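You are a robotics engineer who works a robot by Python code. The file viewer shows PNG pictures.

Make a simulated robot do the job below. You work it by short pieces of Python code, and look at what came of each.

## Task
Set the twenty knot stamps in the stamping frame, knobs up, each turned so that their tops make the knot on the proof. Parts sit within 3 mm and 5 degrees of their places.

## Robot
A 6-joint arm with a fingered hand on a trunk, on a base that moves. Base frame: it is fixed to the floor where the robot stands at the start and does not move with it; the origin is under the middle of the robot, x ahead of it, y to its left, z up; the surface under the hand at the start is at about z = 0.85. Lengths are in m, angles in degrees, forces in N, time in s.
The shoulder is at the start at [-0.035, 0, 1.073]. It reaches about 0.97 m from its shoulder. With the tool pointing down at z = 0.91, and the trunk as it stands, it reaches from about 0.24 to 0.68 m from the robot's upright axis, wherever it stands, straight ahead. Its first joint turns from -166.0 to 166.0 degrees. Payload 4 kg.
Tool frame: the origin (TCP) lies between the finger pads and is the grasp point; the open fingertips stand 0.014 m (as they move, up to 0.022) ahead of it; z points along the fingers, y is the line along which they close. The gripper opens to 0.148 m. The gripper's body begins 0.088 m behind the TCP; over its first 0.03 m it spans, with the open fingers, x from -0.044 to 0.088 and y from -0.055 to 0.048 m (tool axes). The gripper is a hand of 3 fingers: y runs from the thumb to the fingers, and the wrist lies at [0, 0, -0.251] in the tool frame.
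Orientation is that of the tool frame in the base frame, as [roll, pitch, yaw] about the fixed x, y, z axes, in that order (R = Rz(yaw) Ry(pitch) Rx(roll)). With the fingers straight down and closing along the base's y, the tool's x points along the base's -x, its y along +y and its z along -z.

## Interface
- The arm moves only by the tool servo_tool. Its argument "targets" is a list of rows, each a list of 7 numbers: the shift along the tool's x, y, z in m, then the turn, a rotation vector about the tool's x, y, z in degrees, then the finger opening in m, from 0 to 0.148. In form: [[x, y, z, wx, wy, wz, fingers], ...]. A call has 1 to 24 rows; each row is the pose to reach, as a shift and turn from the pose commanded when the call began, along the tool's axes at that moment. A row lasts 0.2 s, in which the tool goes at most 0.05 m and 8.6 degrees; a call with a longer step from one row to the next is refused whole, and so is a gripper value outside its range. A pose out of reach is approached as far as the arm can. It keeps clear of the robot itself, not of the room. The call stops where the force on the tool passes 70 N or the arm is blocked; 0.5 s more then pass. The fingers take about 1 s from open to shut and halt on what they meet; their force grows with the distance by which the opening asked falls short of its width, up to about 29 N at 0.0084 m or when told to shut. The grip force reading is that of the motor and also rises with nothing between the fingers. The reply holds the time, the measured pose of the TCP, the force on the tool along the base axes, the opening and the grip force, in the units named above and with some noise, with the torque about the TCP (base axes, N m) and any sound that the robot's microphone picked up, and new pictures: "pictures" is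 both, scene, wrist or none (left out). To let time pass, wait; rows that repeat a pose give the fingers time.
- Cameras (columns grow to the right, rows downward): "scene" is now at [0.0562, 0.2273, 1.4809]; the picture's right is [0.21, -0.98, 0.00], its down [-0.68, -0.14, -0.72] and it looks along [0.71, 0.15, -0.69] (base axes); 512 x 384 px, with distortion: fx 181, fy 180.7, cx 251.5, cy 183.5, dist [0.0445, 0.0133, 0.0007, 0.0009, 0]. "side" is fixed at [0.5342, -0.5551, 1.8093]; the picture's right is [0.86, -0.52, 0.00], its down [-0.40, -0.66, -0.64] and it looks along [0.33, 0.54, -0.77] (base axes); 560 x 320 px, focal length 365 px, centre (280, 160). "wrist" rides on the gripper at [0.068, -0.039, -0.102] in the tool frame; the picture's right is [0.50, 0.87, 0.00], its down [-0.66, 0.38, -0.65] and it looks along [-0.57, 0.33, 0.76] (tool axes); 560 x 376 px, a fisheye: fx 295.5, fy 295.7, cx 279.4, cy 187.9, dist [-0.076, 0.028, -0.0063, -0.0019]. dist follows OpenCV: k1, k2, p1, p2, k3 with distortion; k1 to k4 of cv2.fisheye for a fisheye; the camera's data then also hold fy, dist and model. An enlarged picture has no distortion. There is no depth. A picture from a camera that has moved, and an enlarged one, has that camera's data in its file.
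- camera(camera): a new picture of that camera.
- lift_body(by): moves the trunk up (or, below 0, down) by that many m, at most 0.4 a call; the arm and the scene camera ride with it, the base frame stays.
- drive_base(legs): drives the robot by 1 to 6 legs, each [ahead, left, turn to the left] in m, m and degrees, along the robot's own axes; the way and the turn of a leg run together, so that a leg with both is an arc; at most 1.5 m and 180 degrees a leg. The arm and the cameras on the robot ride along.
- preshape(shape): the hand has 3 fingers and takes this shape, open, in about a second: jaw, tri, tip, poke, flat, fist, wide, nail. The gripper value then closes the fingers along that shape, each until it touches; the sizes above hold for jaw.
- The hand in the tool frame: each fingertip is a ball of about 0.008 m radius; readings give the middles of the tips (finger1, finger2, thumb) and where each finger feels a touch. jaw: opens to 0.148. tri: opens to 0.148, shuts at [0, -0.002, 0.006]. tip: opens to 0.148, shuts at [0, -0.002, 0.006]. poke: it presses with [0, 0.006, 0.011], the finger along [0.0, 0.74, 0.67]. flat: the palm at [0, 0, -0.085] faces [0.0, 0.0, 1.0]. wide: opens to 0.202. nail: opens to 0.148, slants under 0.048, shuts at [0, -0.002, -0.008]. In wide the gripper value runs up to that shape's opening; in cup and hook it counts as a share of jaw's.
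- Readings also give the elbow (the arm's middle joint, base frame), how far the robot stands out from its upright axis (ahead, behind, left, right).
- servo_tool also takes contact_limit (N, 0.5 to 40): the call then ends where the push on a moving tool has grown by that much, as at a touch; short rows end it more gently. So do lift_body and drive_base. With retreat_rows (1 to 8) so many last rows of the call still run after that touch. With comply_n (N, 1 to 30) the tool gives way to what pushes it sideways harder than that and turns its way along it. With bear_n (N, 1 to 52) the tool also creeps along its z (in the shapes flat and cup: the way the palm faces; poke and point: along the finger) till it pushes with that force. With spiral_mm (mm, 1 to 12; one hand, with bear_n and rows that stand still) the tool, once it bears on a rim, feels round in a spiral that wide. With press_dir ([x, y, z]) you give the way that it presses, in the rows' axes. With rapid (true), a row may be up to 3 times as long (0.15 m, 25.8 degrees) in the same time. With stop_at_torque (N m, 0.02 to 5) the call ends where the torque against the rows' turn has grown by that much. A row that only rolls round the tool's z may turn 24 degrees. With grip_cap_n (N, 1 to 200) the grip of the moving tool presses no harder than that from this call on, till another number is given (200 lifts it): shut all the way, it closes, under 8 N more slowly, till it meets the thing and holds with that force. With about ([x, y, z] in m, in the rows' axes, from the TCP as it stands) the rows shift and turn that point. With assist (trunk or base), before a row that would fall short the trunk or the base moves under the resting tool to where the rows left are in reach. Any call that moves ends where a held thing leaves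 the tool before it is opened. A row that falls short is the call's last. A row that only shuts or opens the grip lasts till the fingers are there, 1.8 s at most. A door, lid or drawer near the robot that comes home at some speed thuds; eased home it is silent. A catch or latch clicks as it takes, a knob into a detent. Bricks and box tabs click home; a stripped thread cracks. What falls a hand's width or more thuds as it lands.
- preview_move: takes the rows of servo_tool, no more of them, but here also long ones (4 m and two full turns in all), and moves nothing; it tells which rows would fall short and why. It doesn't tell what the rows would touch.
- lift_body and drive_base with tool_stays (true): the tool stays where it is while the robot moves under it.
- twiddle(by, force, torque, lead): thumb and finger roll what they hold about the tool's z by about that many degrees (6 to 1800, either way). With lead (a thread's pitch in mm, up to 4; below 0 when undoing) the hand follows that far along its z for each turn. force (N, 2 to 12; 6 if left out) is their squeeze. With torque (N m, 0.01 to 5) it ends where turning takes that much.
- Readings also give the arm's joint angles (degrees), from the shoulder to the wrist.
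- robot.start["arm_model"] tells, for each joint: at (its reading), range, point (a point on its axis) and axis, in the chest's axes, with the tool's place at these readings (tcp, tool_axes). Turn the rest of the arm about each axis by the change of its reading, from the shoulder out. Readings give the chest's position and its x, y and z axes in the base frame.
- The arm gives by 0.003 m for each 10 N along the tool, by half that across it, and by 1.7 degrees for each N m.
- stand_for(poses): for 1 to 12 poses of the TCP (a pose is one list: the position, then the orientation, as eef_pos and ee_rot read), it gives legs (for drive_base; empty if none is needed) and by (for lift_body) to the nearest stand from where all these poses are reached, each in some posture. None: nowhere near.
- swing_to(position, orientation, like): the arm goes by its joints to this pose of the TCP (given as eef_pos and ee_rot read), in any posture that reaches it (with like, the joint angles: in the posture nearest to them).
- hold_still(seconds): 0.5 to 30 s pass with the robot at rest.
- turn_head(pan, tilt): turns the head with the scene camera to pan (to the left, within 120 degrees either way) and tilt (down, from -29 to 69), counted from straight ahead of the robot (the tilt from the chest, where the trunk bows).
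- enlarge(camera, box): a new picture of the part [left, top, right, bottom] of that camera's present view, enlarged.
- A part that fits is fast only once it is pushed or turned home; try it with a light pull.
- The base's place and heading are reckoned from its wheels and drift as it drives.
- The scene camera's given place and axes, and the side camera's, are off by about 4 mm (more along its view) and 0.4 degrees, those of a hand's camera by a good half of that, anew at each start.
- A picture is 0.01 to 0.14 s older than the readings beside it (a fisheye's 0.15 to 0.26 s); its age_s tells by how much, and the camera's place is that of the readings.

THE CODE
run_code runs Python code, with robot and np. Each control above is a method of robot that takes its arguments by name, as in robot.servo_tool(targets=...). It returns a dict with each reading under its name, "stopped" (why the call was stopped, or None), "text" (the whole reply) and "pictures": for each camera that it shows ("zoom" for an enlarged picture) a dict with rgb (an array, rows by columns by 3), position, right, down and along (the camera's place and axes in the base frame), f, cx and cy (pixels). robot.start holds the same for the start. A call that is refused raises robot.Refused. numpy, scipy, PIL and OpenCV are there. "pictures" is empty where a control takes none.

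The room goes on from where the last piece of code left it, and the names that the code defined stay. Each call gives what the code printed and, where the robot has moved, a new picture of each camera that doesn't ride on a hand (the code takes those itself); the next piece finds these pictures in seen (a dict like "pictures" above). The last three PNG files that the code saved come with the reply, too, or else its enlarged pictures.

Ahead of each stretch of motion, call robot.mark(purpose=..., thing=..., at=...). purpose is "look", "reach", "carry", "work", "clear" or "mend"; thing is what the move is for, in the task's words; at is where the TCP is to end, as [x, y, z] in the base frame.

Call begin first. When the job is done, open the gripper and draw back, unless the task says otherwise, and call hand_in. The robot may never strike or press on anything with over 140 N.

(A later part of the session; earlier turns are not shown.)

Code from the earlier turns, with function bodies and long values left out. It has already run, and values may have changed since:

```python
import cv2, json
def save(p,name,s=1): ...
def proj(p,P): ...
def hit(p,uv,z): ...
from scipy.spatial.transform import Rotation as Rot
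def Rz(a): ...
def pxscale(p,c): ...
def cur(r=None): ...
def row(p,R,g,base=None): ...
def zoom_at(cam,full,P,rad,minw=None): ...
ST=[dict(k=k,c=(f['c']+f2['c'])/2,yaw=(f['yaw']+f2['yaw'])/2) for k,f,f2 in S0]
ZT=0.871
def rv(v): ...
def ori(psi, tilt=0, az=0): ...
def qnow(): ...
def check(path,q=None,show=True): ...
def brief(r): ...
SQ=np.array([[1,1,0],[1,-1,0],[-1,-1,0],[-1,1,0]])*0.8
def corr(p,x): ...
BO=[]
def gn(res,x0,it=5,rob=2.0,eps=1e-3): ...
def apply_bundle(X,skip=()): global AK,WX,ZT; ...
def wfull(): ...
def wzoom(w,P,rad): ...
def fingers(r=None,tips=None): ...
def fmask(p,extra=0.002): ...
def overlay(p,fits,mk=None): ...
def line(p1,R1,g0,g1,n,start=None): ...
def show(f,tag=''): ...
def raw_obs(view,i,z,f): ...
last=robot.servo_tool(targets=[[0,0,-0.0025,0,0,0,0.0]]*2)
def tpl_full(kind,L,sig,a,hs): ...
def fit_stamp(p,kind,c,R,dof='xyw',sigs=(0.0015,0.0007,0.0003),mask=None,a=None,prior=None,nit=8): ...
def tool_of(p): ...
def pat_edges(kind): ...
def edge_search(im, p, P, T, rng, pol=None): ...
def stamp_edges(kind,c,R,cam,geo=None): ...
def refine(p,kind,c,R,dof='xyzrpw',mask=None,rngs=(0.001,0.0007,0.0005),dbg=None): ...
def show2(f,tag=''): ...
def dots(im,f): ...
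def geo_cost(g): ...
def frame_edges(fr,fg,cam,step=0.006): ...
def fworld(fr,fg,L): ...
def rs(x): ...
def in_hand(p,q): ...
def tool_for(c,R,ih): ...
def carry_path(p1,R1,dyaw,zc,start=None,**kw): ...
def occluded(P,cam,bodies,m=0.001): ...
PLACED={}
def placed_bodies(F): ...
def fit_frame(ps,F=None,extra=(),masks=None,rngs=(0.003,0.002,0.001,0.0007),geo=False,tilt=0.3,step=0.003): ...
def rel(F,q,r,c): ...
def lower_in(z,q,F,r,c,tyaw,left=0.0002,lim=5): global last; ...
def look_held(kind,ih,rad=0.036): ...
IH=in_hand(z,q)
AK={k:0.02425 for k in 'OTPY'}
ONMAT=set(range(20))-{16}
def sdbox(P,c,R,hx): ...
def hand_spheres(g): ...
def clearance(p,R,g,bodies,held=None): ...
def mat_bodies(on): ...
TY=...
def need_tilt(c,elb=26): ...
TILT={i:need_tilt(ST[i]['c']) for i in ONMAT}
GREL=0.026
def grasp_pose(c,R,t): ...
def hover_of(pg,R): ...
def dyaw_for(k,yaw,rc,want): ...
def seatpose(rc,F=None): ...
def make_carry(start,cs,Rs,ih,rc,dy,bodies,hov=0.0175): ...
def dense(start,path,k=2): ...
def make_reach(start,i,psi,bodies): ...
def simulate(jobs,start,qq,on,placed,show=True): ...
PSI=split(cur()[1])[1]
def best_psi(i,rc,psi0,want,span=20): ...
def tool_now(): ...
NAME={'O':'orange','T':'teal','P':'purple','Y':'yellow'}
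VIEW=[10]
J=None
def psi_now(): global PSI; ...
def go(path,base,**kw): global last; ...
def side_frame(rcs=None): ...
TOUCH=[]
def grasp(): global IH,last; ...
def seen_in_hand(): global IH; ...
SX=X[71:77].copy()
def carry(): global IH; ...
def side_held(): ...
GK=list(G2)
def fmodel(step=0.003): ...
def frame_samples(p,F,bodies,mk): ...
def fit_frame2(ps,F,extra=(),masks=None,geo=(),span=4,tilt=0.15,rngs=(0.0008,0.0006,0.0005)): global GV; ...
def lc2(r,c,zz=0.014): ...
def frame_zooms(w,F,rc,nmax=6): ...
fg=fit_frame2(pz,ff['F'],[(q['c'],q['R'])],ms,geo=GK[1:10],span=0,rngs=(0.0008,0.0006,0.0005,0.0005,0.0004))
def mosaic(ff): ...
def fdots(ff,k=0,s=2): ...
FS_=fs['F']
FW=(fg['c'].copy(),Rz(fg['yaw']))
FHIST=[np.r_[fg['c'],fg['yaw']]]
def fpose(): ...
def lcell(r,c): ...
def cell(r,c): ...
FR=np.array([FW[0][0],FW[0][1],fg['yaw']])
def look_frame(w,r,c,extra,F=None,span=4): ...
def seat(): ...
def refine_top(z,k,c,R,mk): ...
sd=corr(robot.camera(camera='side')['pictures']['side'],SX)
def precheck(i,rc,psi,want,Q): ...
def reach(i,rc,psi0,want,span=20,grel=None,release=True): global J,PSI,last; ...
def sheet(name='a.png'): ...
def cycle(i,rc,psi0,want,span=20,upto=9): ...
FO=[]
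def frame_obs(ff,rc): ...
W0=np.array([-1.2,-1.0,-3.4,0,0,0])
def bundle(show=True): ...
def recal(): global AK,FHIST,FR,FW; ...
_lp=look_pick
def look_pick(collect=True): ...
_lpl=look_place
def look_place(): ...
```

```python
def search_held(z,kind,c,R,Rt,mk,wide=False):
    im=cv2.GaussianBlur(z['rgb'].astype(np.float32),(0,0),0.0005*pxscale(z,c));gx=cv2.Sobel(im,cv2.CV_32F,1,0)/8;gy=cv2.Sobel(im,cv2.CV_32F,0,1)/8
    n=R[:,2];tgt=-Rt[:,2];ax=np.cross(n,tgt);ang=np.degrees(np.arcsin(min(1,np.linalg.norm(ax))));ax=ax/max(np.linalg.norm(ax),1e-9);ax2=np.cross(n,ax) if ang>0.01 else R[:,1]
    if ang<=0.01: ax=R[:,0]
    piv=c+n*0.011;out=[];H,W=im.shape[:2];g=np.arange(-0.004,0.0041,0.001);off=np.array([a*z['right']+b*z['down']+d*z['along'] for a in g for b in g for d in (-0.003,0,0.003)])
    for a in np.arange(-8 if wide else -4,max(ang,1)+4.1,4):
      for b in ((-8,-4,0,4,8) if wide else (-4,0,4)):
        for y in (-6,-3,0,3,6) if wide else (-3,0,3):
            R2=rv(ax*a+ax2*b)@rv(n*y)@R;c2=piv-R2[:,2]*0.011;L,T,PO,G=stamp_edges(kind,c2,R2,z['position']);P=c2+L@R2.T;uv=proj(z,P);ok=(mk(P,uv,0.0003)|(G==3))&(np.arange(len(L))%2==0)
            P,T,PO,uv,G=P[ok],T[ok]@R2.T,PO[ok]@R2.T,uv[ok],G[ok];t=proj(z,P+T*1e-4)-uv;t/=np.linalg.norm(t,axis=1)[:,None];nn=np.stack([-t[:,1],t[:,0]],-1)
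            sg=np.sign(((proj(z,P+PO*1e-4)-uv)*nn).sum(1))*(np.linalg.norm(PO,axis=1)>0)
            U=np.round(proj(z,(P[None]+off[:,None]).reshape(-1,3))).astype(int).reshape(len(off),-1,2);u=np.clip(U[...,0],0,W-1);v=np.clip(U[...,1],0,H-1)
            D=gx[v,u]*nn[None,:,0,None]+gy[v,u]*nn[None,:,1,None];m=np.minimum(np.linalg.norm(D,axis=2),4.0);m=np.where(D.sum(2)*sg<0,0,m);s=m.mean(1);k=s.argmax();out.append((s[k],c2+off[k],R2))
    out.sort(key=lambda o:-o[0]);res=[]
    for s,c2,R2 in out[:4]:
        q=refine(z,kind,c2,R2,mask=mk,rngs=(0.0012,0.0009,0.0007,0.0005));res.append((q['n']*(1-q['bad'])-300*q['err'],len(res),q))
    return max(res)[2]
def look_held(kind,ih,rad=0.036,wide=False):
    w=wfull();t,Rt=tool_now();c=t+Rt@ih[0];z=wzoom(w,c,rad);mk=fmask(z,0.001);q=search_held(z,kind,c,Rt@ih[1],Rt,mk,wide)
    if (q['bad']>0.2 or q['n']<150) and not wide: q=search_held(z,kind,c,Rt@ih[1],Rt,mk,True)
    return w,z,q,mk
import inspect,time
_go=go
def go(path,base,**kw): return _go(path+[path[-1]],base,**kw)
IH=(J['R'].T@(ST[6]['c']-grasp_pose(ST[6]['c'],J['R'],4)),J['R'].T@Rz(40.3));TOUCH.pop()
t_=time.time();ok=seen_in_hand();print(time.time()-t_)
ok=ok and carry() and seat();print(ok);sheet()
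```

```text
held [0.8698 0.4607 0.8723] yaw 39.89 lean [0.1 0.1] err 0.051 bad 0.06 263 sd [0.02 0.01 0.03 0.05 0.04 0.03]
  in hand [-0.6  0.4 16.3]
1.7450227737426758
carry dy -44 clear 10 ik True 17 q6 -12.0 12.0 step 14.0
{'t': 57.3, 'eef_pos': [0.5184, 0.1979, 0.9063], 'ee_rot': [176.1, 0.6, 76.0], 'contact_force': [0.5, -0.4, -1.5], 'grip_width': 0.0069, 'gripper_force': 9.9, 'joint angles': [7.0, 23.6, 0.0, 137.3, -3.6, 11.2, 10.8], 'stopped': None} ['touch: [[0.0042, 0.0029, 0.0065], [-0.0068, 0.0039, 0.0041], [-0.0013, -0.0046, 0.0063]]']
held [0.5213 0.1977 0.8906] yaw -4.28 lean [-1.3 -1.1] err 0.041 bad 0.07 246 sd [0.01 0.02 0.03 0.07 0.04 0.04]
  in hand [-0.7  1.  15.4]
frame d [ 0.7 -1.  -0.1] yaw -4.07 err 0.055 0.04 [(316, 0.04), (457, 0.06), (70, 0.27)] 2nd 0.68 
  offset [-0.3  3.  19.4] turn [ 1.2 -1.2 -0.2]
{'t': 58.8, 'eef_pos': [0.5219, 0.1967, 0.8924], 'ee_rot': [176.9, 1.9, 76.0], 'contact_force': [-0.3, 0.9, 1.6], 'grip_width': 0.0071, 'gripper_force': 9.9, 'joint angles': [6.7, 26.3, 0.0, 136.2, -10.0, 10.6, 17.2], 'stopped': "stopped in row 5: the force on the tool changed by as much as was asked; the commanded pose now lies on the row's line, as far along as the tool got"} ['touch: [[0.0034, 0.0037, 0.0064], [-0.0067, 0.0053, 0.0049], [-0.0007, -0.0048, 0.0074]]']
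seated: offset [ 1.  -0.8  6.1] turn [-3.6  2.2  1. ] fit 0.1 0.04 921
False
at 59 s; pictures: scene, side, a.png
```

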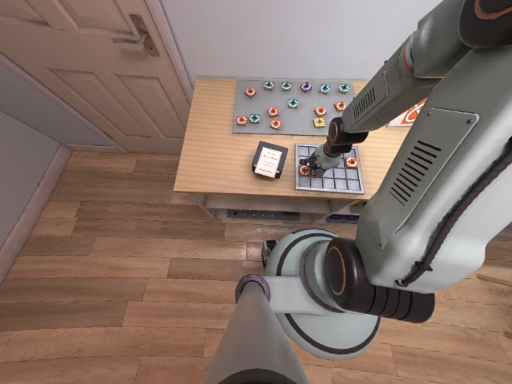

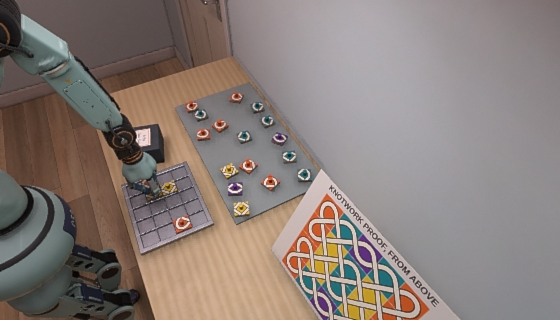

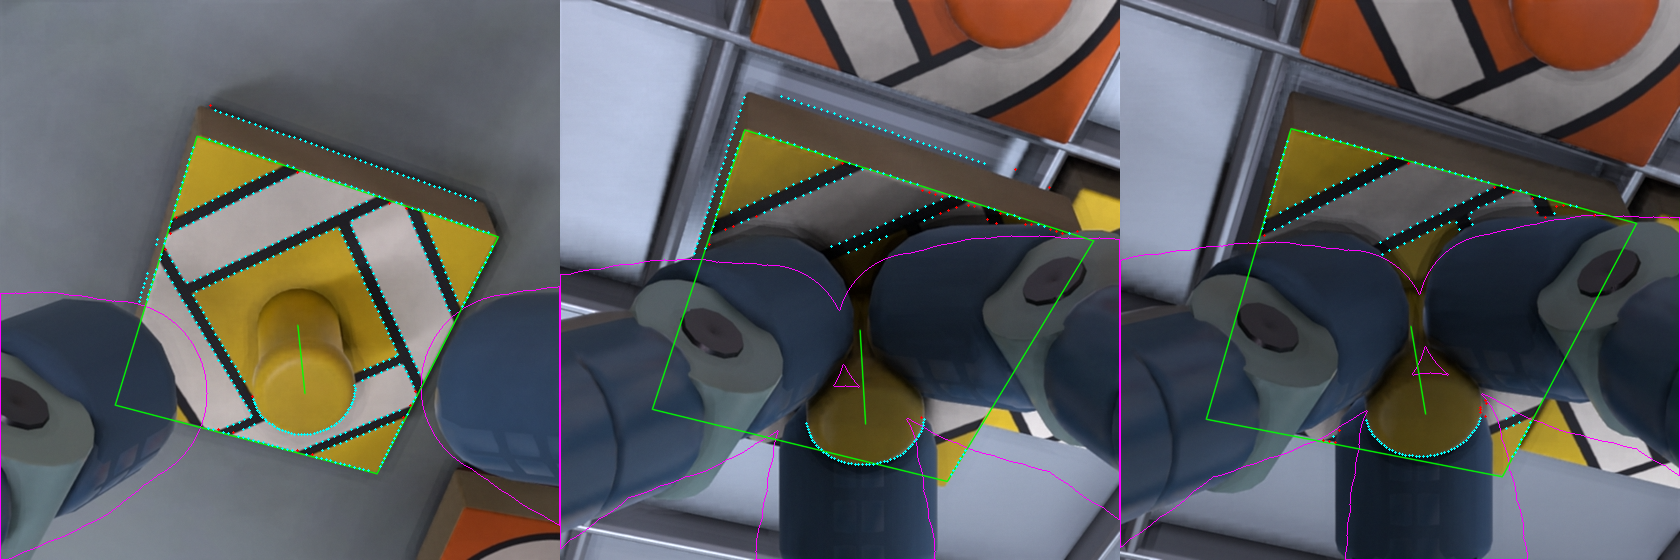

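```python
def move_held(z,q,F,rc,steps,lim=None,still=1):
    global last
    t,Rt=tool_of(z['raw']);ih=in_hand(z,q);cT=F[0]+F[1]@lcell(*rc);RT=F[1]@Rz(TY[rc]);up=F[1][:,2];hgt=(q['c']-cT)@up;lat=(q['c']-cT)-hgt*up;M=Rot.from_matrix(RT@q['R'].T).as_rotvec(degrees=True)
    rows=[row(*tool_for(cT+up*hh+lat*(1-a),rv(M*a)@q['R'],ih),0,(t,Rt)) for hh,a in steps]
    last=robot.servo_tool(targets=rows+[rows[-1]]*still,**({'contact_limit':lim} if lim else {}));brief(last)
def measure(top=False):
    global IH
    rc=J['rc'];k=ST[J['i']]['k'];w,z,q,mk=look_held(k,IH)
    if top: q=refine_top(z,k,q['c'],q['R'],mk)
    ff=look_frame(w,*rc,[(q['c'],q['R'])],span=3.5);IH=in_hand(z,q);d,a=rel(ff['F'],dict(c=q['c'],R=q['R']@Rz(-TY[rc])),*rc)
    J.update(z=z,q=q,w=w,F=ff['F'],ff=ff,rel=(d,a),im3=dots(overlay(z,[q],mk),q))
    print('  measured offset',(d*1e3).round(1),'turn',a.round(1),'in hand',(IH[0]*1e3).round(1),'fit',round(q['bad'],2),q['n'],round(ff['bad'],2),ff['n'],round(ff['second'],2))
    return q['bad']<0.3 and q['n']>100 and ff['bad']<0.2 and ff['n']>100
def accept():
    d,a=J['rel'];rc=J['rc'];good=abs(d[2])<0.0032 and np.hypot(*d[:2])<0.0025 and np.linalg.norm(a)<4
    if good: PLACED[rc]=dict(k=ST[J['i']]['k'],c=lcell(*rc),c2=lcell(*rc),yaw=TY[rc],i=J['i'])
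    return good
DOWN=[(0.0095,1),(0.006,1),(0.0025,1),(0.0003,1)]
measure(True)
robot.mark(purpose='mend',thing='yellow knot stamp caught on a divider',at=list(np.array(last['eef_pos'])-[0,0,0.005]))
move_held(J['z'],J['q'],J['F'],J['rc'],[(0.009,0.5),(0.0105,1)],still=3);measure();sheet()
```

```text
measured offset [ 1.  -0.8  6.1] turn [-3.6  2.2  1. ] in hand [-1.3  1.  15.4] fit 0.1 197 0.04 922 0.61
{'t': 59.9, 'eef_pos': [0.5185, 0.196, 0.8969], 'ee_rot': [175.3, -1.8, 74.9], 'contact_force': [1.1, 0.0, -0.7], 'grip_width': 0.0072, 'gripper_force': 7.2, 'joint angles': [9.2, 25.0, 0.0, 137.9, 13.5, 8.3, -7.1], 'stopped': None} ['touch: [[0.0052, 0.004, 0.0057], [-0.0074, 0.0033, 0.0065], [-0.001, -0.0037, 0.0058]]']
  measured offset [ 0.2  0.2 10.2] turn [ 2.5 -1.9 -2.3] in hand [-0.9  1.  15.3] fit 0.09 251 0.07 816 0.8
at 60 s; pictures: scene, side, a.png
```

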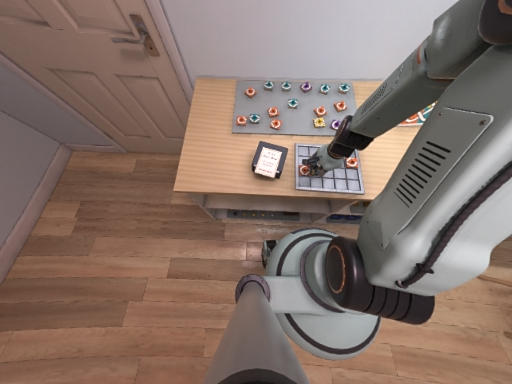

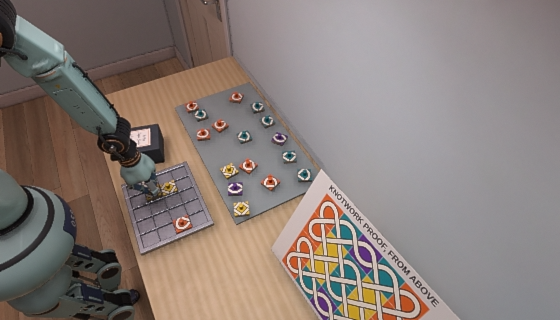

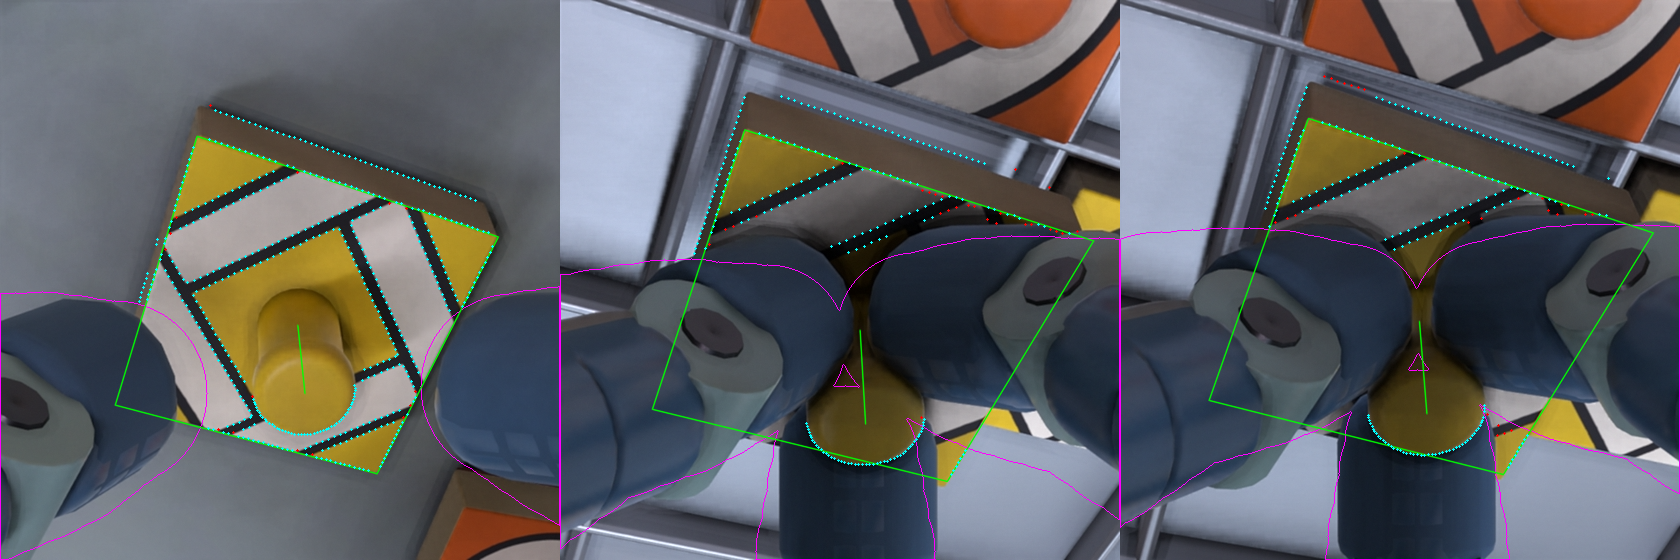

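```python
robot.mark(purpose='carry',thing='yellow knot stamp into its cell',at=list(np.array(last['eef_pos'])-[0,0,0.01]))
move_held(J['z'],J['q'],J['F'],J['rc'],[(0.010,0.9)]+DOWN,lim=6);measure(True);print(accept());sheet()
sd=corr(robot.camera(camera='side')['pictures']['side'],SX);save(zoom_at('side',sd,cell(2,1),0.05),'b.png',1.6)
```

```text
{'t': 61.3, 'eef_pos': [0.5193, 0.1966, 0.888], 'ee_rot': [176.8, 1.2, 77.1], 'contact_force': [0.0, 0.3, 2.2], 'grip_width': 0.0072, 'gripper_force': 7.3, 'joint angles': [7.1, 27.1, 0.0, 136.4, -6.1, 9.3, 11.9], 'stopped': None} ['touch: [[0.0042, 0.0038, 0.0063], [-0.0071, 0.0046, 0.0055], [0.0002, -0.0045, 0.0073]]']
  measured offset [0.  1.  1.4] turn [-0.7  0.6 -0.4] in hand [-1.2  1.  15.3] fit 0.05 194 0.04 739 0.61
True
at 61 s; pictures: scene, side, a.png, b.png
```

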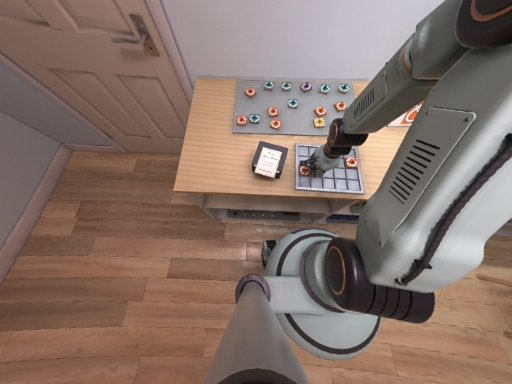

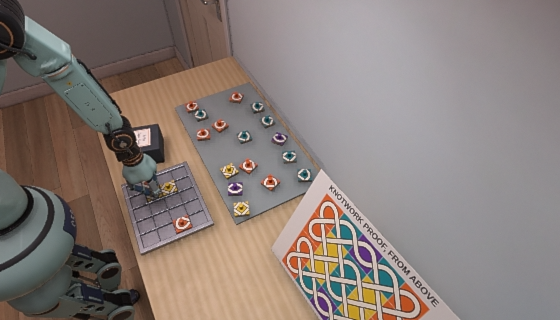

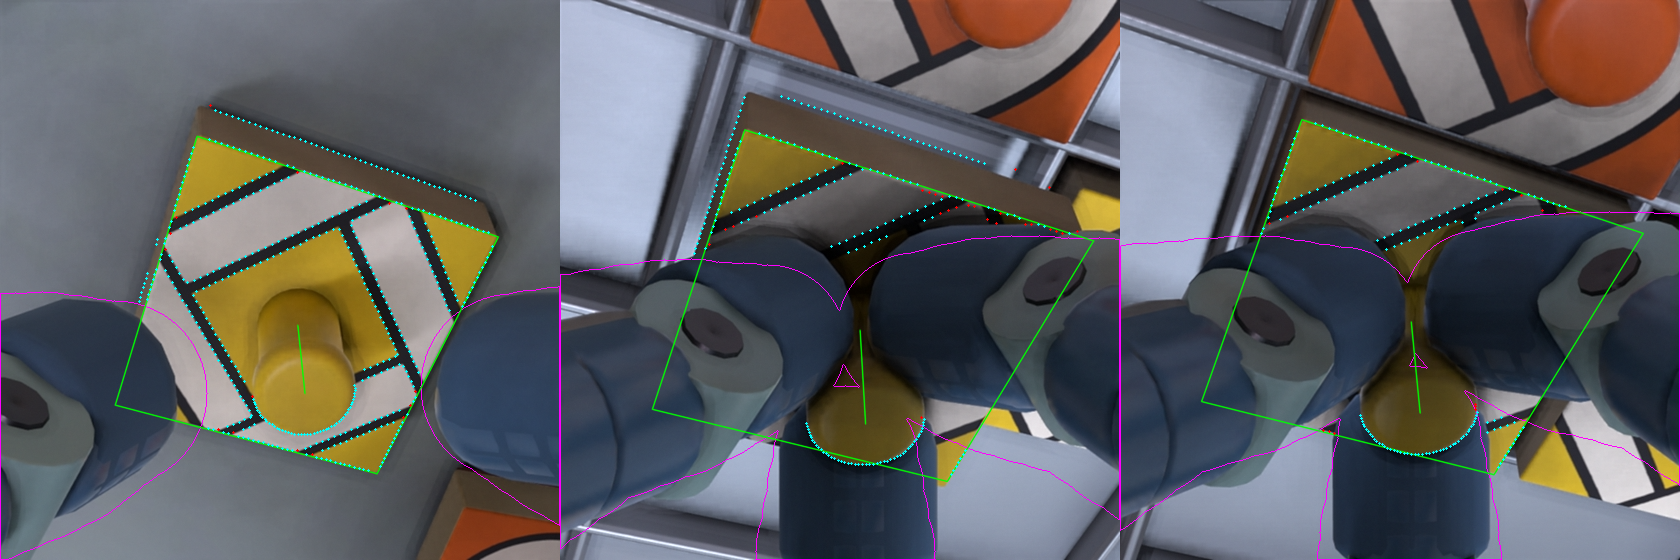

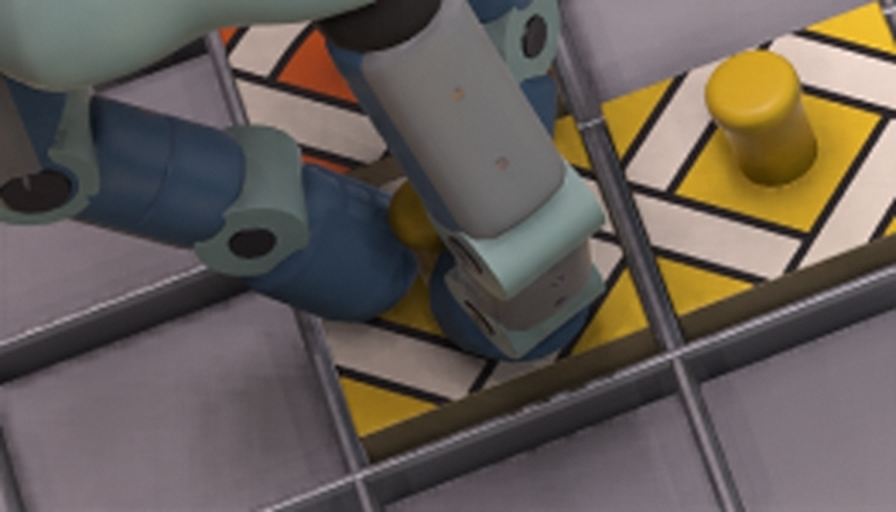

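```python
F=J['F'];w=J['w'];q=J['q']
for rc in ((2,0),(1,1)):
    c=F[0]+F[1]@lcell(*rc);zz=wzoom(w,c,0.04);mk=fmask(zz,0.002);k=PLACED[rc]['k'];R=F[1]@Rz(TY[rc])
    def m2(P,uv,sig): return mk(P,uv,sig)&(((P-c)@R)[:,2]>-0.005)&~occluded(P,zz['position'],[(q['c'],q['R'])])
    f=fit_stamp(zz,k,c,R,mask=m2);g=refine(zz,k,f['c'],f['R'],'xyzw',mask=m2);print(rc,(rel(F,g,*rc)[0]*1e3).round(2),g['n'],round(g['err'],3),g['sd'].round(2),[np.median(g['res'][g['G']==k]).round(2) for k in range(4) if (g['G']==k).any()])
sd=corr(robot.camera(camera='side')['pictures']['side'],SX)
for rc in ((1,1),(1,4)):
    c=FS_[0]+FS_[1]@lcell(*rc);zz=corr(zoom_at('side',sd,c,0.05),SX);f=fit_stamp(zz,PLACED[rc]['k'],c,FS_[1]@Rz(TY[rc]));print('side',rc,(rel(FS_,f,*rc)[0]*1e3).round(2))
sc0=robot.camera(camera='scene')['pictures']['scene'];zs3=zoom_at('scene',sc0,cell(1.5,3),0.11);fsc=fit_frame2([zs3],(FW[0]+[0.003,-0.006,-0.004],FW[1]),span=5,tilt=0.3);show2(fsc)
zs4=zoom_at('scene',sc0,cell(1,4),0.06);g=fit_stamp(zs4,'O',fsc['c']+fsc['R']@lcell(1,4),fsc['R']@Rz(180));print('scene',(rel(fsc['F'],g,1,4)[0]*1e3).round(2),g['bad'])
a=(fsc['R'].T@(g['c']-fsc['c']),fsc['R'].T@(zs4['position']-fsc['c']));b=(FS_[1].T@(f['c']-FS_[0]),FS_[1].T@(zz['position']-FS_[0]))
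A=np.zeros((3,3));bb=np.zeros(3)
for P,C in (a,b): d=(P-C)/np.linalg.norm(P-C);M=np.eye(3)-np.outer(d,d);A+=M;bb+=M@P
print('stereo',((np.linalg.solve(A,bb)-lcell(1,4))*1e3).round(2))
for i,T,ih,tips in TOUCH:
    cxy=np.linalg.lstsq(np.c_[2*tips[:,:2],np.ones(3)],(tips[:,:2]**2).sum(1),rcond=None)[0][:2];kn=ih[0]+ih[1][:,2]*((tips[:,2].mean()-ih[0][2])/ih[1][2,2]);print(i,((kn[:2]-cxy)*1e3).round(1),(ih[0][2]*1e3).round(1))
```

```text
(2, 0) [-0.45  0.51  0.14] 567 0.045 [0.01 0.01 0.02 0.02] [np.float64(-0.02), np.float64(-0.14), np.float64(0.01)]
(1, 1) [ 1.14 -1.26 -1.13] 96 0.034 [0.09 0.13 0.14 0.07] [np.float64(-0.01), np.float64(0.02), np.float64(0.27)]
side (1, 1) [ 0.57 -0.69  0.  ]
side (1, 4) [ 0.3  -0.25  0.  ]
 [0.5461 0.1397 0.8515] yaw -4.14 lean [-0.2  0. ] err 0.086 bad 0.1 706 sd [0.04 0.04 0.09 0.01 0.01 0.01]
scene [ 0.25 -0.41 -0.  ] 0.006407097092163627
stereo [ 0.26 -0.34  0.09]
9 [-1.6  1.4] 16.6
9 [-1.7  1.2] 16.3
7 [-1.8  0.7] 16.2
7 [-2.   0.5] 16.4
6 [0.1 0.8] 16.3
6 [0.4 0.6] 15.4
at 61 s; pictures: 434_zoom.png, 436_zoom.png, 437_zoom.png
```

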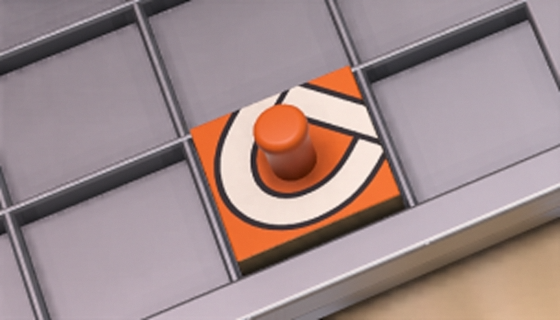

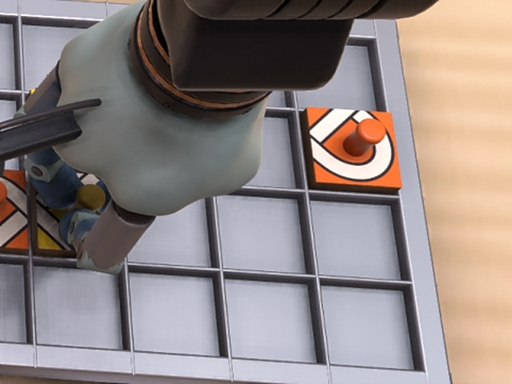

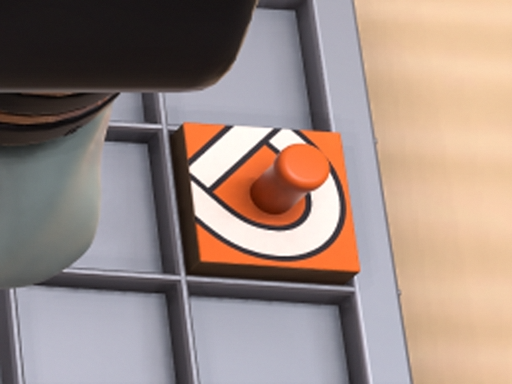

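```python
_lh=look_held
def look_held(kind,ih,rad=0.036,wide=False):
    w,z,q,mk=_lh(kind,ih,rad,wide);q['c']=z['position']+(q['c']-z['position'])*1.01;return w,z,q,mk
_rt=refine_top
def refine_top(z,k,c,R,mk):
    q=_rt(z,k,z['position']+(c-z['position'])/1.01,R,mk);q['c']=z['position']+(q['c']-z['position'])*1.01;return q
def seat():
    d,a=J['rel'];rc=J['rc']
    if np.hypot(*d[:2])>0.002 or np.linalg.norm(a)>2.5:
        move_held(J['z'],J['q'],J['F'],rc,[(d[2]-0.002,0.6),(0.012,1),(0.011,1)],still=2)
        if not measure(): return False
        d,a=J['rel'];steps=[(d[2]-0.0005,0.9)]+DOWN
    else: steps=[(max(d[2]-0.003,0.012),0.8),(0.012,1)]+DOWN
    move_held(J['z'],J['q'],J['F'],rc,steps,lim=6);measure(True);return accept()
recal();TILT={i:need_tilt(ST[i]['c']) for i in ONMAT};print({i:t[0] for i,t in TILT.items()})
GH=0.0115
def grasp_pose(c,R,t): return c+[0,0,GH+0.0023*t/27]-0.006*R[:,2]
simulate([(0,(3,4),-134,41),(8,(0,3),-110,3),(4,(2,2),-160,110),(18,(0,2),-60,-66),(3,(3,2),-154,144),(19,(2,3),-30,-72),(2,(1,2),-147,177),(14,(3,1),30,-179),(5,(3,3),-166,205),(11,(3,0),20,-25),(10,(0,0),-30,-21),(17,(1,3),-70,-8),(1,(0,1),-141,188),(13,(1,0),20,3),(15,(0,4),-10,17),(12,(2,4),-45,72)],cur()+(psi_now(),),qnow(),ONMAT,PLACED)
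```

```text
rms 0.29 z 871.58 frame [541.49 145.12 857.57  -4.11] wrist [-1.44 -0.81 -4.19  0.1   0.11  0.16] [0.57 0.58 0.63 0.07 0.1  0.1 ] 
views [[0.8, 0.1, 1.5], [-0.8, -0.6, 0.3], [-2.6, 0.2, 0.8], [0.8, 0.7, -1.3], [-0.3, -0.7, -0.5], [0.6, 0.1, 0.1], [-0.1, 0.6, -1.3], [-0.1, -0.2, -0.4]]
{0: 21, 1: 26, 2: 23, 3: 21, 4: 21, 5: 26, 8: 0, 10: 0, 11: 0, 12: 0, 13: 0, 14: 0, 15: 0, 17: 0, 18: 0, 19: 0}
0 O (3, 4) psi -134 dy 40 | reach 17 True cl 10 41 step 12.0 | carry 23 True cl 16 53 step 15.0 q6 -95.0 60.0 end [48.0, 32.0, 132.0, 54.0, 30.0, -95.0]
8 T (0, 3) psi -110 dy 3 | reach 15 True cl 19 52 step 14.0 | carry 14 True cl 16 25 step 13.0 q6 -5.0 21.0 end [20.0, 36.0, 112.0, 3.0, 28.0, -5.0]
4 T (2, 2) psi -160 dy 110 | reach 12 True cl 19 26 step 12.0 | carry 22 True cl 16 13 step 15.0 q6 -96.0 59.0 end [28.0, 34.0, 123.0, 32.0, 37.0, -96.0]
18 P (0, 2) psi -60 dy -67 | reach 9 True cl 19 17 step 8.0 | carry 15 True cl 18 1 step 8.0 q6 -47.0 21.0 end [14.0, 35.0, 114.0, 2.0, 27.0, 21.0]
3 P (3, 2) psi -154 dy 143 | reach 12 True cl 19 33 step 13.0 | carry 28 True cl 16 0 step 14.0 q6 -113.0 60.0 end [23.0, 33.0, 125.0, 13.0, 39.0, -113.0]
19 Y (2, 3) psi -30 dy -72 | reach 10 True cl 19 65 step 8.0 | carry 16 True cl 16 7 step 8.0 q6 -85.0 -15.0 end [23.0, 29.0, 130.0, 6.0, 17.0, -17.0]
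2 T (1, 2) psi -147 dy 177 | reach 16 True cl 19 32 step 11.0 | carry 33 True cl 16 4 step 13.0 q6 -129.0 60.0 end [12.0, 42.0, 103.0, -5.0, 53.0, -128.0]
14 T (3, 1) psi 30 dy -179 | reach 13 True cl 19 10 step 6.0 | carry 33 True cl 10 1 step 8.0 q6 -101.0 48.0 end [9.0, 25.0, 142.0, 4.0, 9.0, 46.0]
5 T (3, 3) psi -166 dy 204 | reach 17 True cl 19 45 step 11.0 | carry 37 True cl 16 3 step 12.0 q6 -136.0 59.0 end [18.0, 36.0, 119.0, -14.0, 45.0, -134.0]
11 O (3, 0) psi 20 dy -26 | reach 12 True cl 19 10 step 8.0 | carry 15 True cl 15 1 step 12.0 q6 -120.0 -84.0 end [0.0, 25.0, 142.0, 0.0, 9.0, -84.0]
10 O (0, 0) psi -30 dy -22 | reach 14 True cl 19 67 step 14.0 | carry 13 True cl 17 6 step 15.0 q6 -77.0 -40.0 end [1.0, 35.0, 115.0, 0.0, 26.0, -40.0]
17 Y (1, 3) psi -70 dy -8 | reach 6 True cl 19 115 step 10.0 | carry 11 True cl 15 3 step 8.0 q6 -37.0 -30.0 end [21.0, 32.0, 121.0, 4.0, 22.0, -37.0]
1 T (0, 1) psi -141 dy 187 | reach 16 True cl 19 35 step 11.0 | carry 35 True cl 16 -1 step 12.0 q6 -134.0 60.0 end [3.0, 47.0, 91.0, -9.0, 62.0, -133.0]
13 O (1, 0) psi 20 dy 3 | reach 12 True cl 19 69 step 6.0 | carry 14 True cl 10 1 step 11.0 q6 -114.0 -86.0 end [1.0, 31.0, 125.0, 0.0, 20.0, -114.0]
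15 O (0, 4) psi -10 dy 17 | reach 9 True cl 9 15 step 9.0 | carry 14 True cl 15 5 step 8.0 q6 -125.0 -69.0 end [25.0, 38.0, 109.0, 4.0, 30.0, -125.0]
12 O (2, 4) psi -45 dy 71 | reach 13 True cl 19 92 step 11.0 | carry 17 True cl 16 1 step 14.0 q6 -152.0 -35.0 end [30.0, 31.0, 126.0, 6.0, 19.0, -152.0]
at 61 s; pictures: none, as the robot has not moved
```

```python
print(cycle(0,(3,4),-134,41,span=6,upto=1));brief(last);save(J['side'],'b.png',1.6)
sd=corr(robot.camera(camera='side')['pictures']['side'],SX);save(zoom_at('side',sd,ST[0]['c']+[-0.02,0,0.04],0.10),'c.png',2)
```

```text
JOB 0 (3, 4) psi -134 clear pick/place/path 40.5 53.1 11 ik True True 17 [ 48.  32. 132.  54.  30. -95.]
pick fit: d [-2.3 -0.3 -0.4] dyaw -0.1 err 6 0.0 0.037 0.01 421
side check [((2, 1), [-0.3, -0.8], 0.2, 0.0)]
True
{'t': 66.6, 'eef_pos': [0.9399, 0.4679, 0.9161], 'ee_rot': [169.0, -18.1, 47.7], 'contact_force': [0.5, 0.0, -0.8], 'grip_width': 0.0357, 'gripper_force': 0.0, 'joint angles': [-16.0, 70.3, 0.0, 35.4, -1.6, 49.3, 60.7], 'stopped': None} []
at 67 s; pictures: scene, side, a.png, b.png, c.png
```

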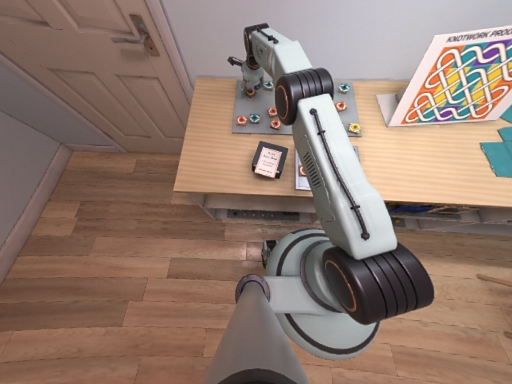

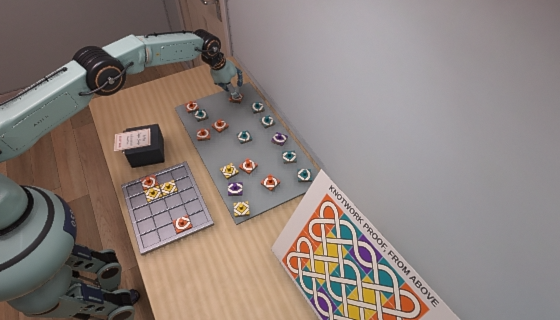

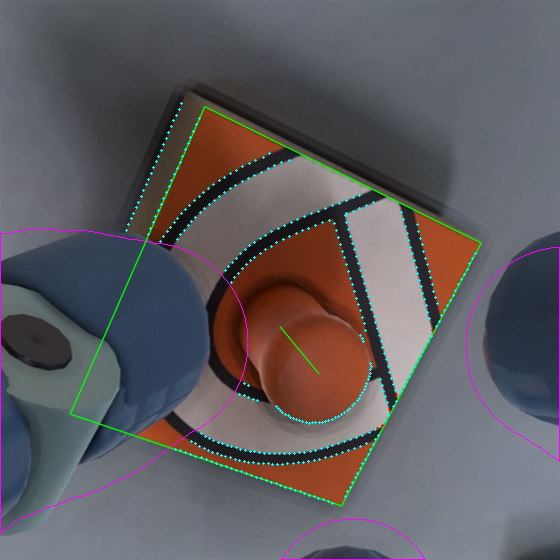

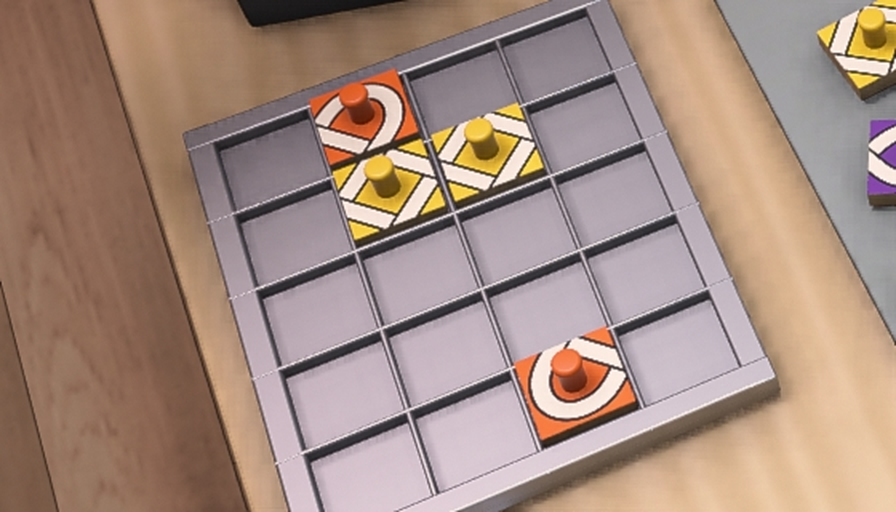

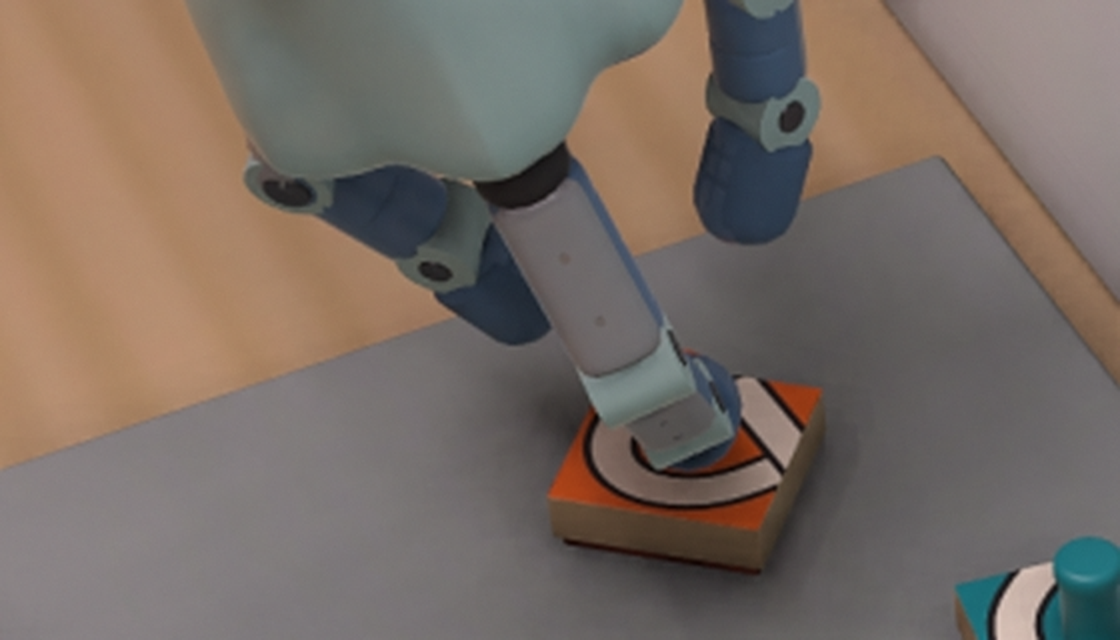

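```python
print(grasp());sheet()
sd=corr(robot.camera(camera='side')['pictures']['side'],SX);save(zoom_at('side',sd,ST[0]['c']+[-0.01,0,0.02],0.06),'c.png',1.6)
```

```text
{'t': 69.2, 'eef_pos': [0.9431, 0.4643, 0.8915], 'ee_rot': [168.9, -18.1, 47.7], 'contact_force': [0.0, 0.3, 0.2], 'grip_width': 0.0088, 'gripper_force': 9.7, 'joint angles': [-15.7, 73.5, 0.0, 32.8, -1.4, 48.6, 60.4], 'stopped': None} ['touch: [[0.0049, 0.0029, 0.005], [-0.0076, 0.0039, 0.0048], [-0.0013, -0.0057, 0.0045]]']
[[0.0102, 0.0057, 0.006], [-0.0105, 0.007, 0.0054], [0.0, -0.0114, 0.005]]
held [0.9443 0.4633 0.8724] yaw 135.29 lean [-1.2 -1.7] err 0.032 bad 0.03 286 sd [0.01 0.01 0.03 0.05 0.05 0.03]
  in hand [-6.5 -2.  19.1]
True
at 69 s; pictures: scene, side, a.png, c.png
```

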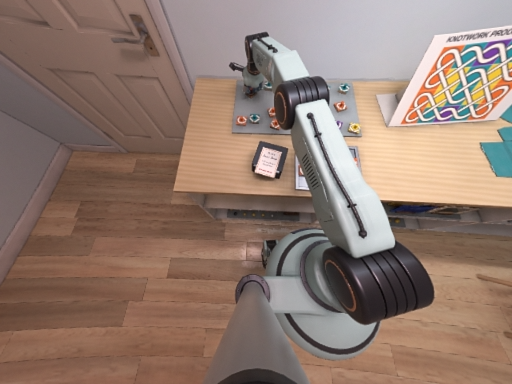

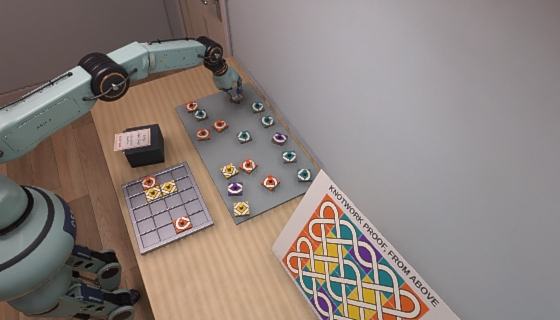

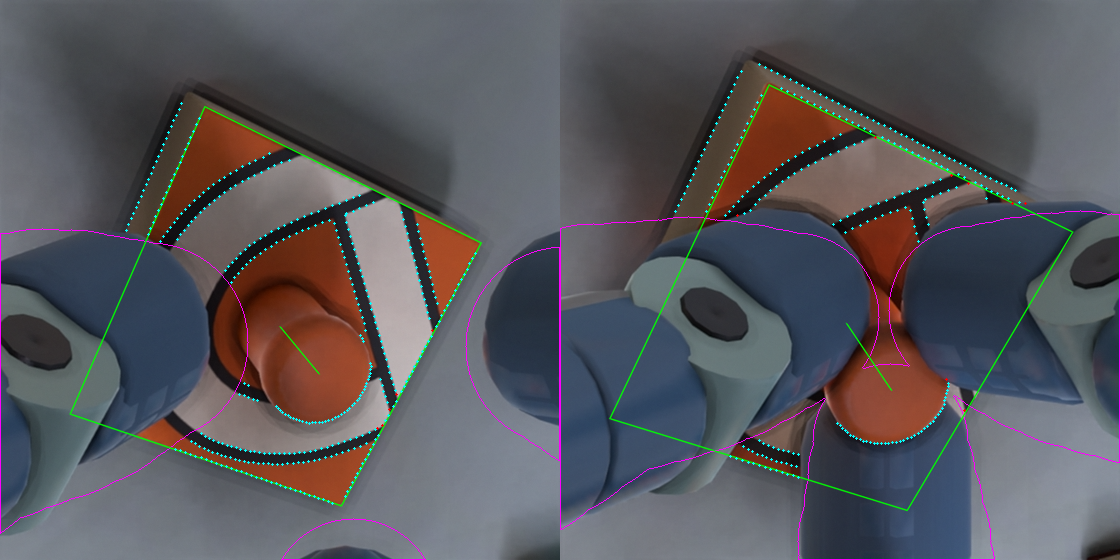

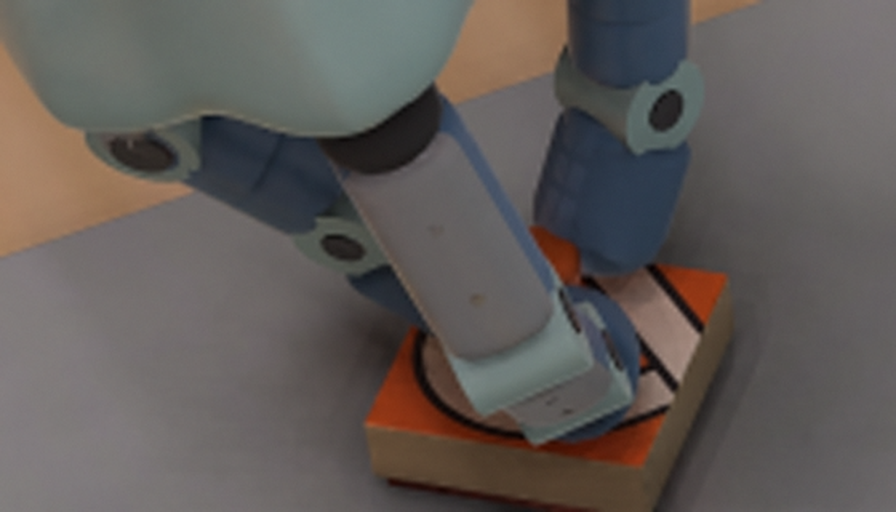

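```python
def carry(hov=None):
    global IH,PSI
    i=J['i'];s=ST[i];rc=J['rc'];q=J['q'];start=tool_of(J['z']['raw']);ONMAT.discard(i);dy=dyaw_for(s['k'],q['yaw'],rc,J['want']);hov=hov or (0.024 if TILT[i][0]>10 else 0.0185)
    path,cl=make_carry(start,q['c'],q['R'],IH,rc,dy,mat_bodies(ONMAT)+placed_bodies(fpose()),hov);ok,Q=check(path+[(path[-1][0]-[0,0,hov],path[-1][1],0)],show=False)
    print('carry dy',round(dy),'clear',round(cl*1e3),'ik',ok,len(path),'q6',Q[:,5].min().round(),Q[:,5].max().round(),'step',abs(np.diff(Q,axis=0)).max().round());assert ok and cl>0.004
    robot.mark(purpose='carry',thing=NAME[s['k']]+' knot stamp to the stamping frame',at=list(path[-1][0]-[0,0,hov]))
    okk=go(path+[path[-1]],start);PSI=PSI+dy;brief(last)
    return okk and look_place()
print(carry());sheet()
try: save(side_held(),'c.png')
except Exception as e: print(e)
```

```text
carry dy 41 clear 16 ik True 23 q6 -97.0 60.0 step 15.0
{'t': 74.7, 'eef_pos': [0.459, 0.0557, 0.9133], 'ee_rot': [168.9, -16.3, 88.4], 'contact_force': [-0.1, 0.1, 0.0], 'grip_width': 0.0089, 'gripper_force': 9.8, 'joint angles': [47.6, 27.0, 0.0, 134.2, 50.5, 29.6, -91.5], 'stopped': None} ['touch: [[0.0056, 0.0028, 0.005], [-0.0065, 0.0034, 0.0054], [-0.001, -0.0061, 0.0057]]']
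held [0.4602 0.0537 0.8951] yaw 175.37 lean [-1.  -0.8] err 0.038 bad 0.09 263 sd [0.02 0.01 0.03 0.04 0.08 0.03]
  in hand [-6.4 -1.8 18.9]
frame d [-0.7  0.3 -0.2] yaw -4.21 err 0.073 0.01 [(403, 0.04), (712, 0.09), (40, 0.16)] 2nd 0.66 
  offset [-1.1 -0.6 23.3] turn [ 1.1 -1.  -0.4]
True
at 75 s; pictures: scene, side, a.png, c.png
```

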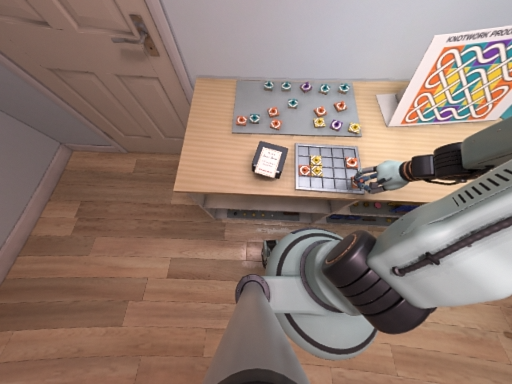

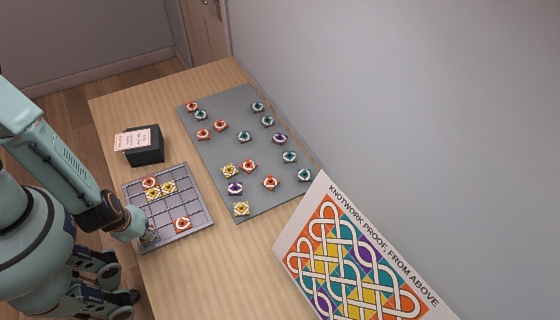

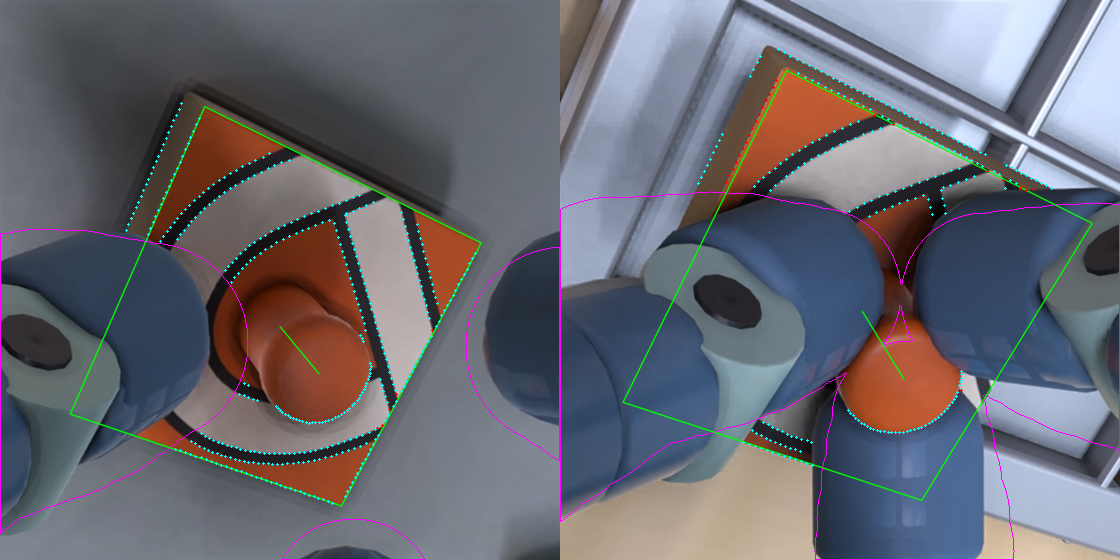

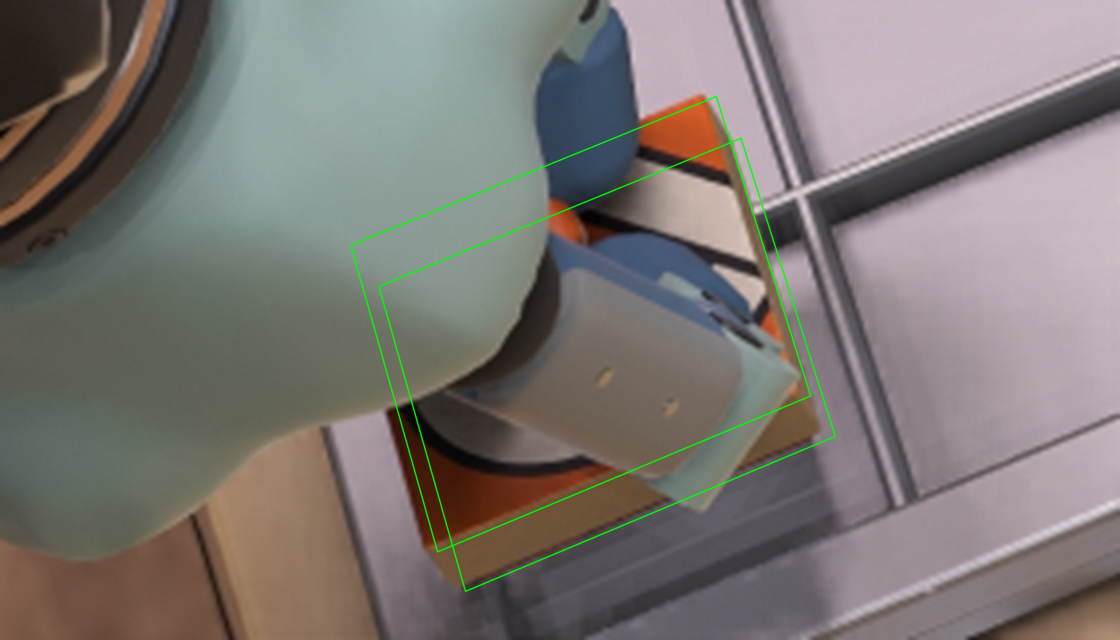

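```python
def handmask(p,extra=0.003):
    t,Rt=tool_now();S=hand_spheres(last['grip_width']);S=np.vstack([S,[[0.03*np.cos(a),0.03*np.sin(a),-0.11,0.03] for a in np.radians([30,150,270])]])
    C=FS_[0]+(t+S[:,:3]@Rt.T-FW[0])@FW[1]@FS_[1].T;H,W=p['rgb'].shape[:2];m=np.zeros((H,W),np.uint8)
    for P,r in zip(C,S[:,3]):
        uv=proj(p,P)[0];cv2.circle(m,(int(uv[0]),int(uv[1])),int(p['f']*(r+extra)/((P-p['position'])@p['along'])),1,-1)
    def mk(P,uv,sig): return m[np.clip(uv[:,1].astype(int),0,H-1),np.clip(uv[:,0].astype(int),0,W-1)]==0
    mk.m=m;return mk
def side_offset(F=None):
    q=J['q'];F=F or J['F'];cs=FS_[0]+FS_[1]@F[1].T@(q['c']-F[0]);Rs=FS_[1]@F[1].T@q['R'];k=ST[J['i']]['k']
    sd=corr(robot.camera(camera='side')['pictures']['side'],SX);zz=corr(zoom_at('side',sd,cs,0.07),SX);mk=handmask(zz,0.001)
    g=refine(zz,k,cs,Rs,'xy',mask=mk,rngs=(0.002,0.0015,0.001,0.0007));return FS_[1].T@(g['c']-cs),g,zz,mk
d,g,zz,mk=side_offset();print((d*1e3).round(2),g['n'],g['err'],g['bad'],g['sd'])
fl=fit_frame2([zz],FS_,[(g['c'],g['R'])],[mk],span=0,tilt=0.02);print(((fl['c']+fl['R']@lcell(3,4)-FS_[0]-FS_[1]@lcell(3,4))*1e3).round(2),fl['byG'])
save(np.hstack([dots(overlay(zz,[g],mk),g),fdots(fl,0,1)]),'a.png',1.5);save(mosaic(J['ff']),'b.png')
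ff=J['ff'];f3=fit_frame2([d[0] for d in ff['D']],ff['F'],[(J['q']['c'],J['q']['R'])],[fmask(d[0],0.002) for d in ff['D']],span=0,geo=GK[1:6],rngs=(0.0006,0.0005,0.0005));print(f3['byG'],dict(zip(GK,f3['gv'].round(2))),rel(f3['F'],J['q'],3,4)[0]*1e3)
```

```text
[-1.26  1.3  -0.  ] 226 0.0726522762506791 0.11061946902654868 [0.00532349 0.00724902]
[-0.25  0.11 -0.13] [(63, 0.03), (138, 0.04), (8, 0.55)]
[(398, 0.02), (723, 0.03), (42, 0.17)] {'p': np.float64(48.45), 'w': np.float64(1.54), 'tx': np.float64(0.46), 'ty': np.float64(0.58), 'hx': np.float64(7.27), 'hy': np.float64(7.84), 'rx': np.float64(11.37), 'ry': np.float64(11.37), 'ox': np.float64(7.68), 'oy': np.float64(7.7), 'b': np.float64(4.0)} [-1.20173017 -0.55128461 23.36821261]
at 75 s; pictures: a.png, b.png
```

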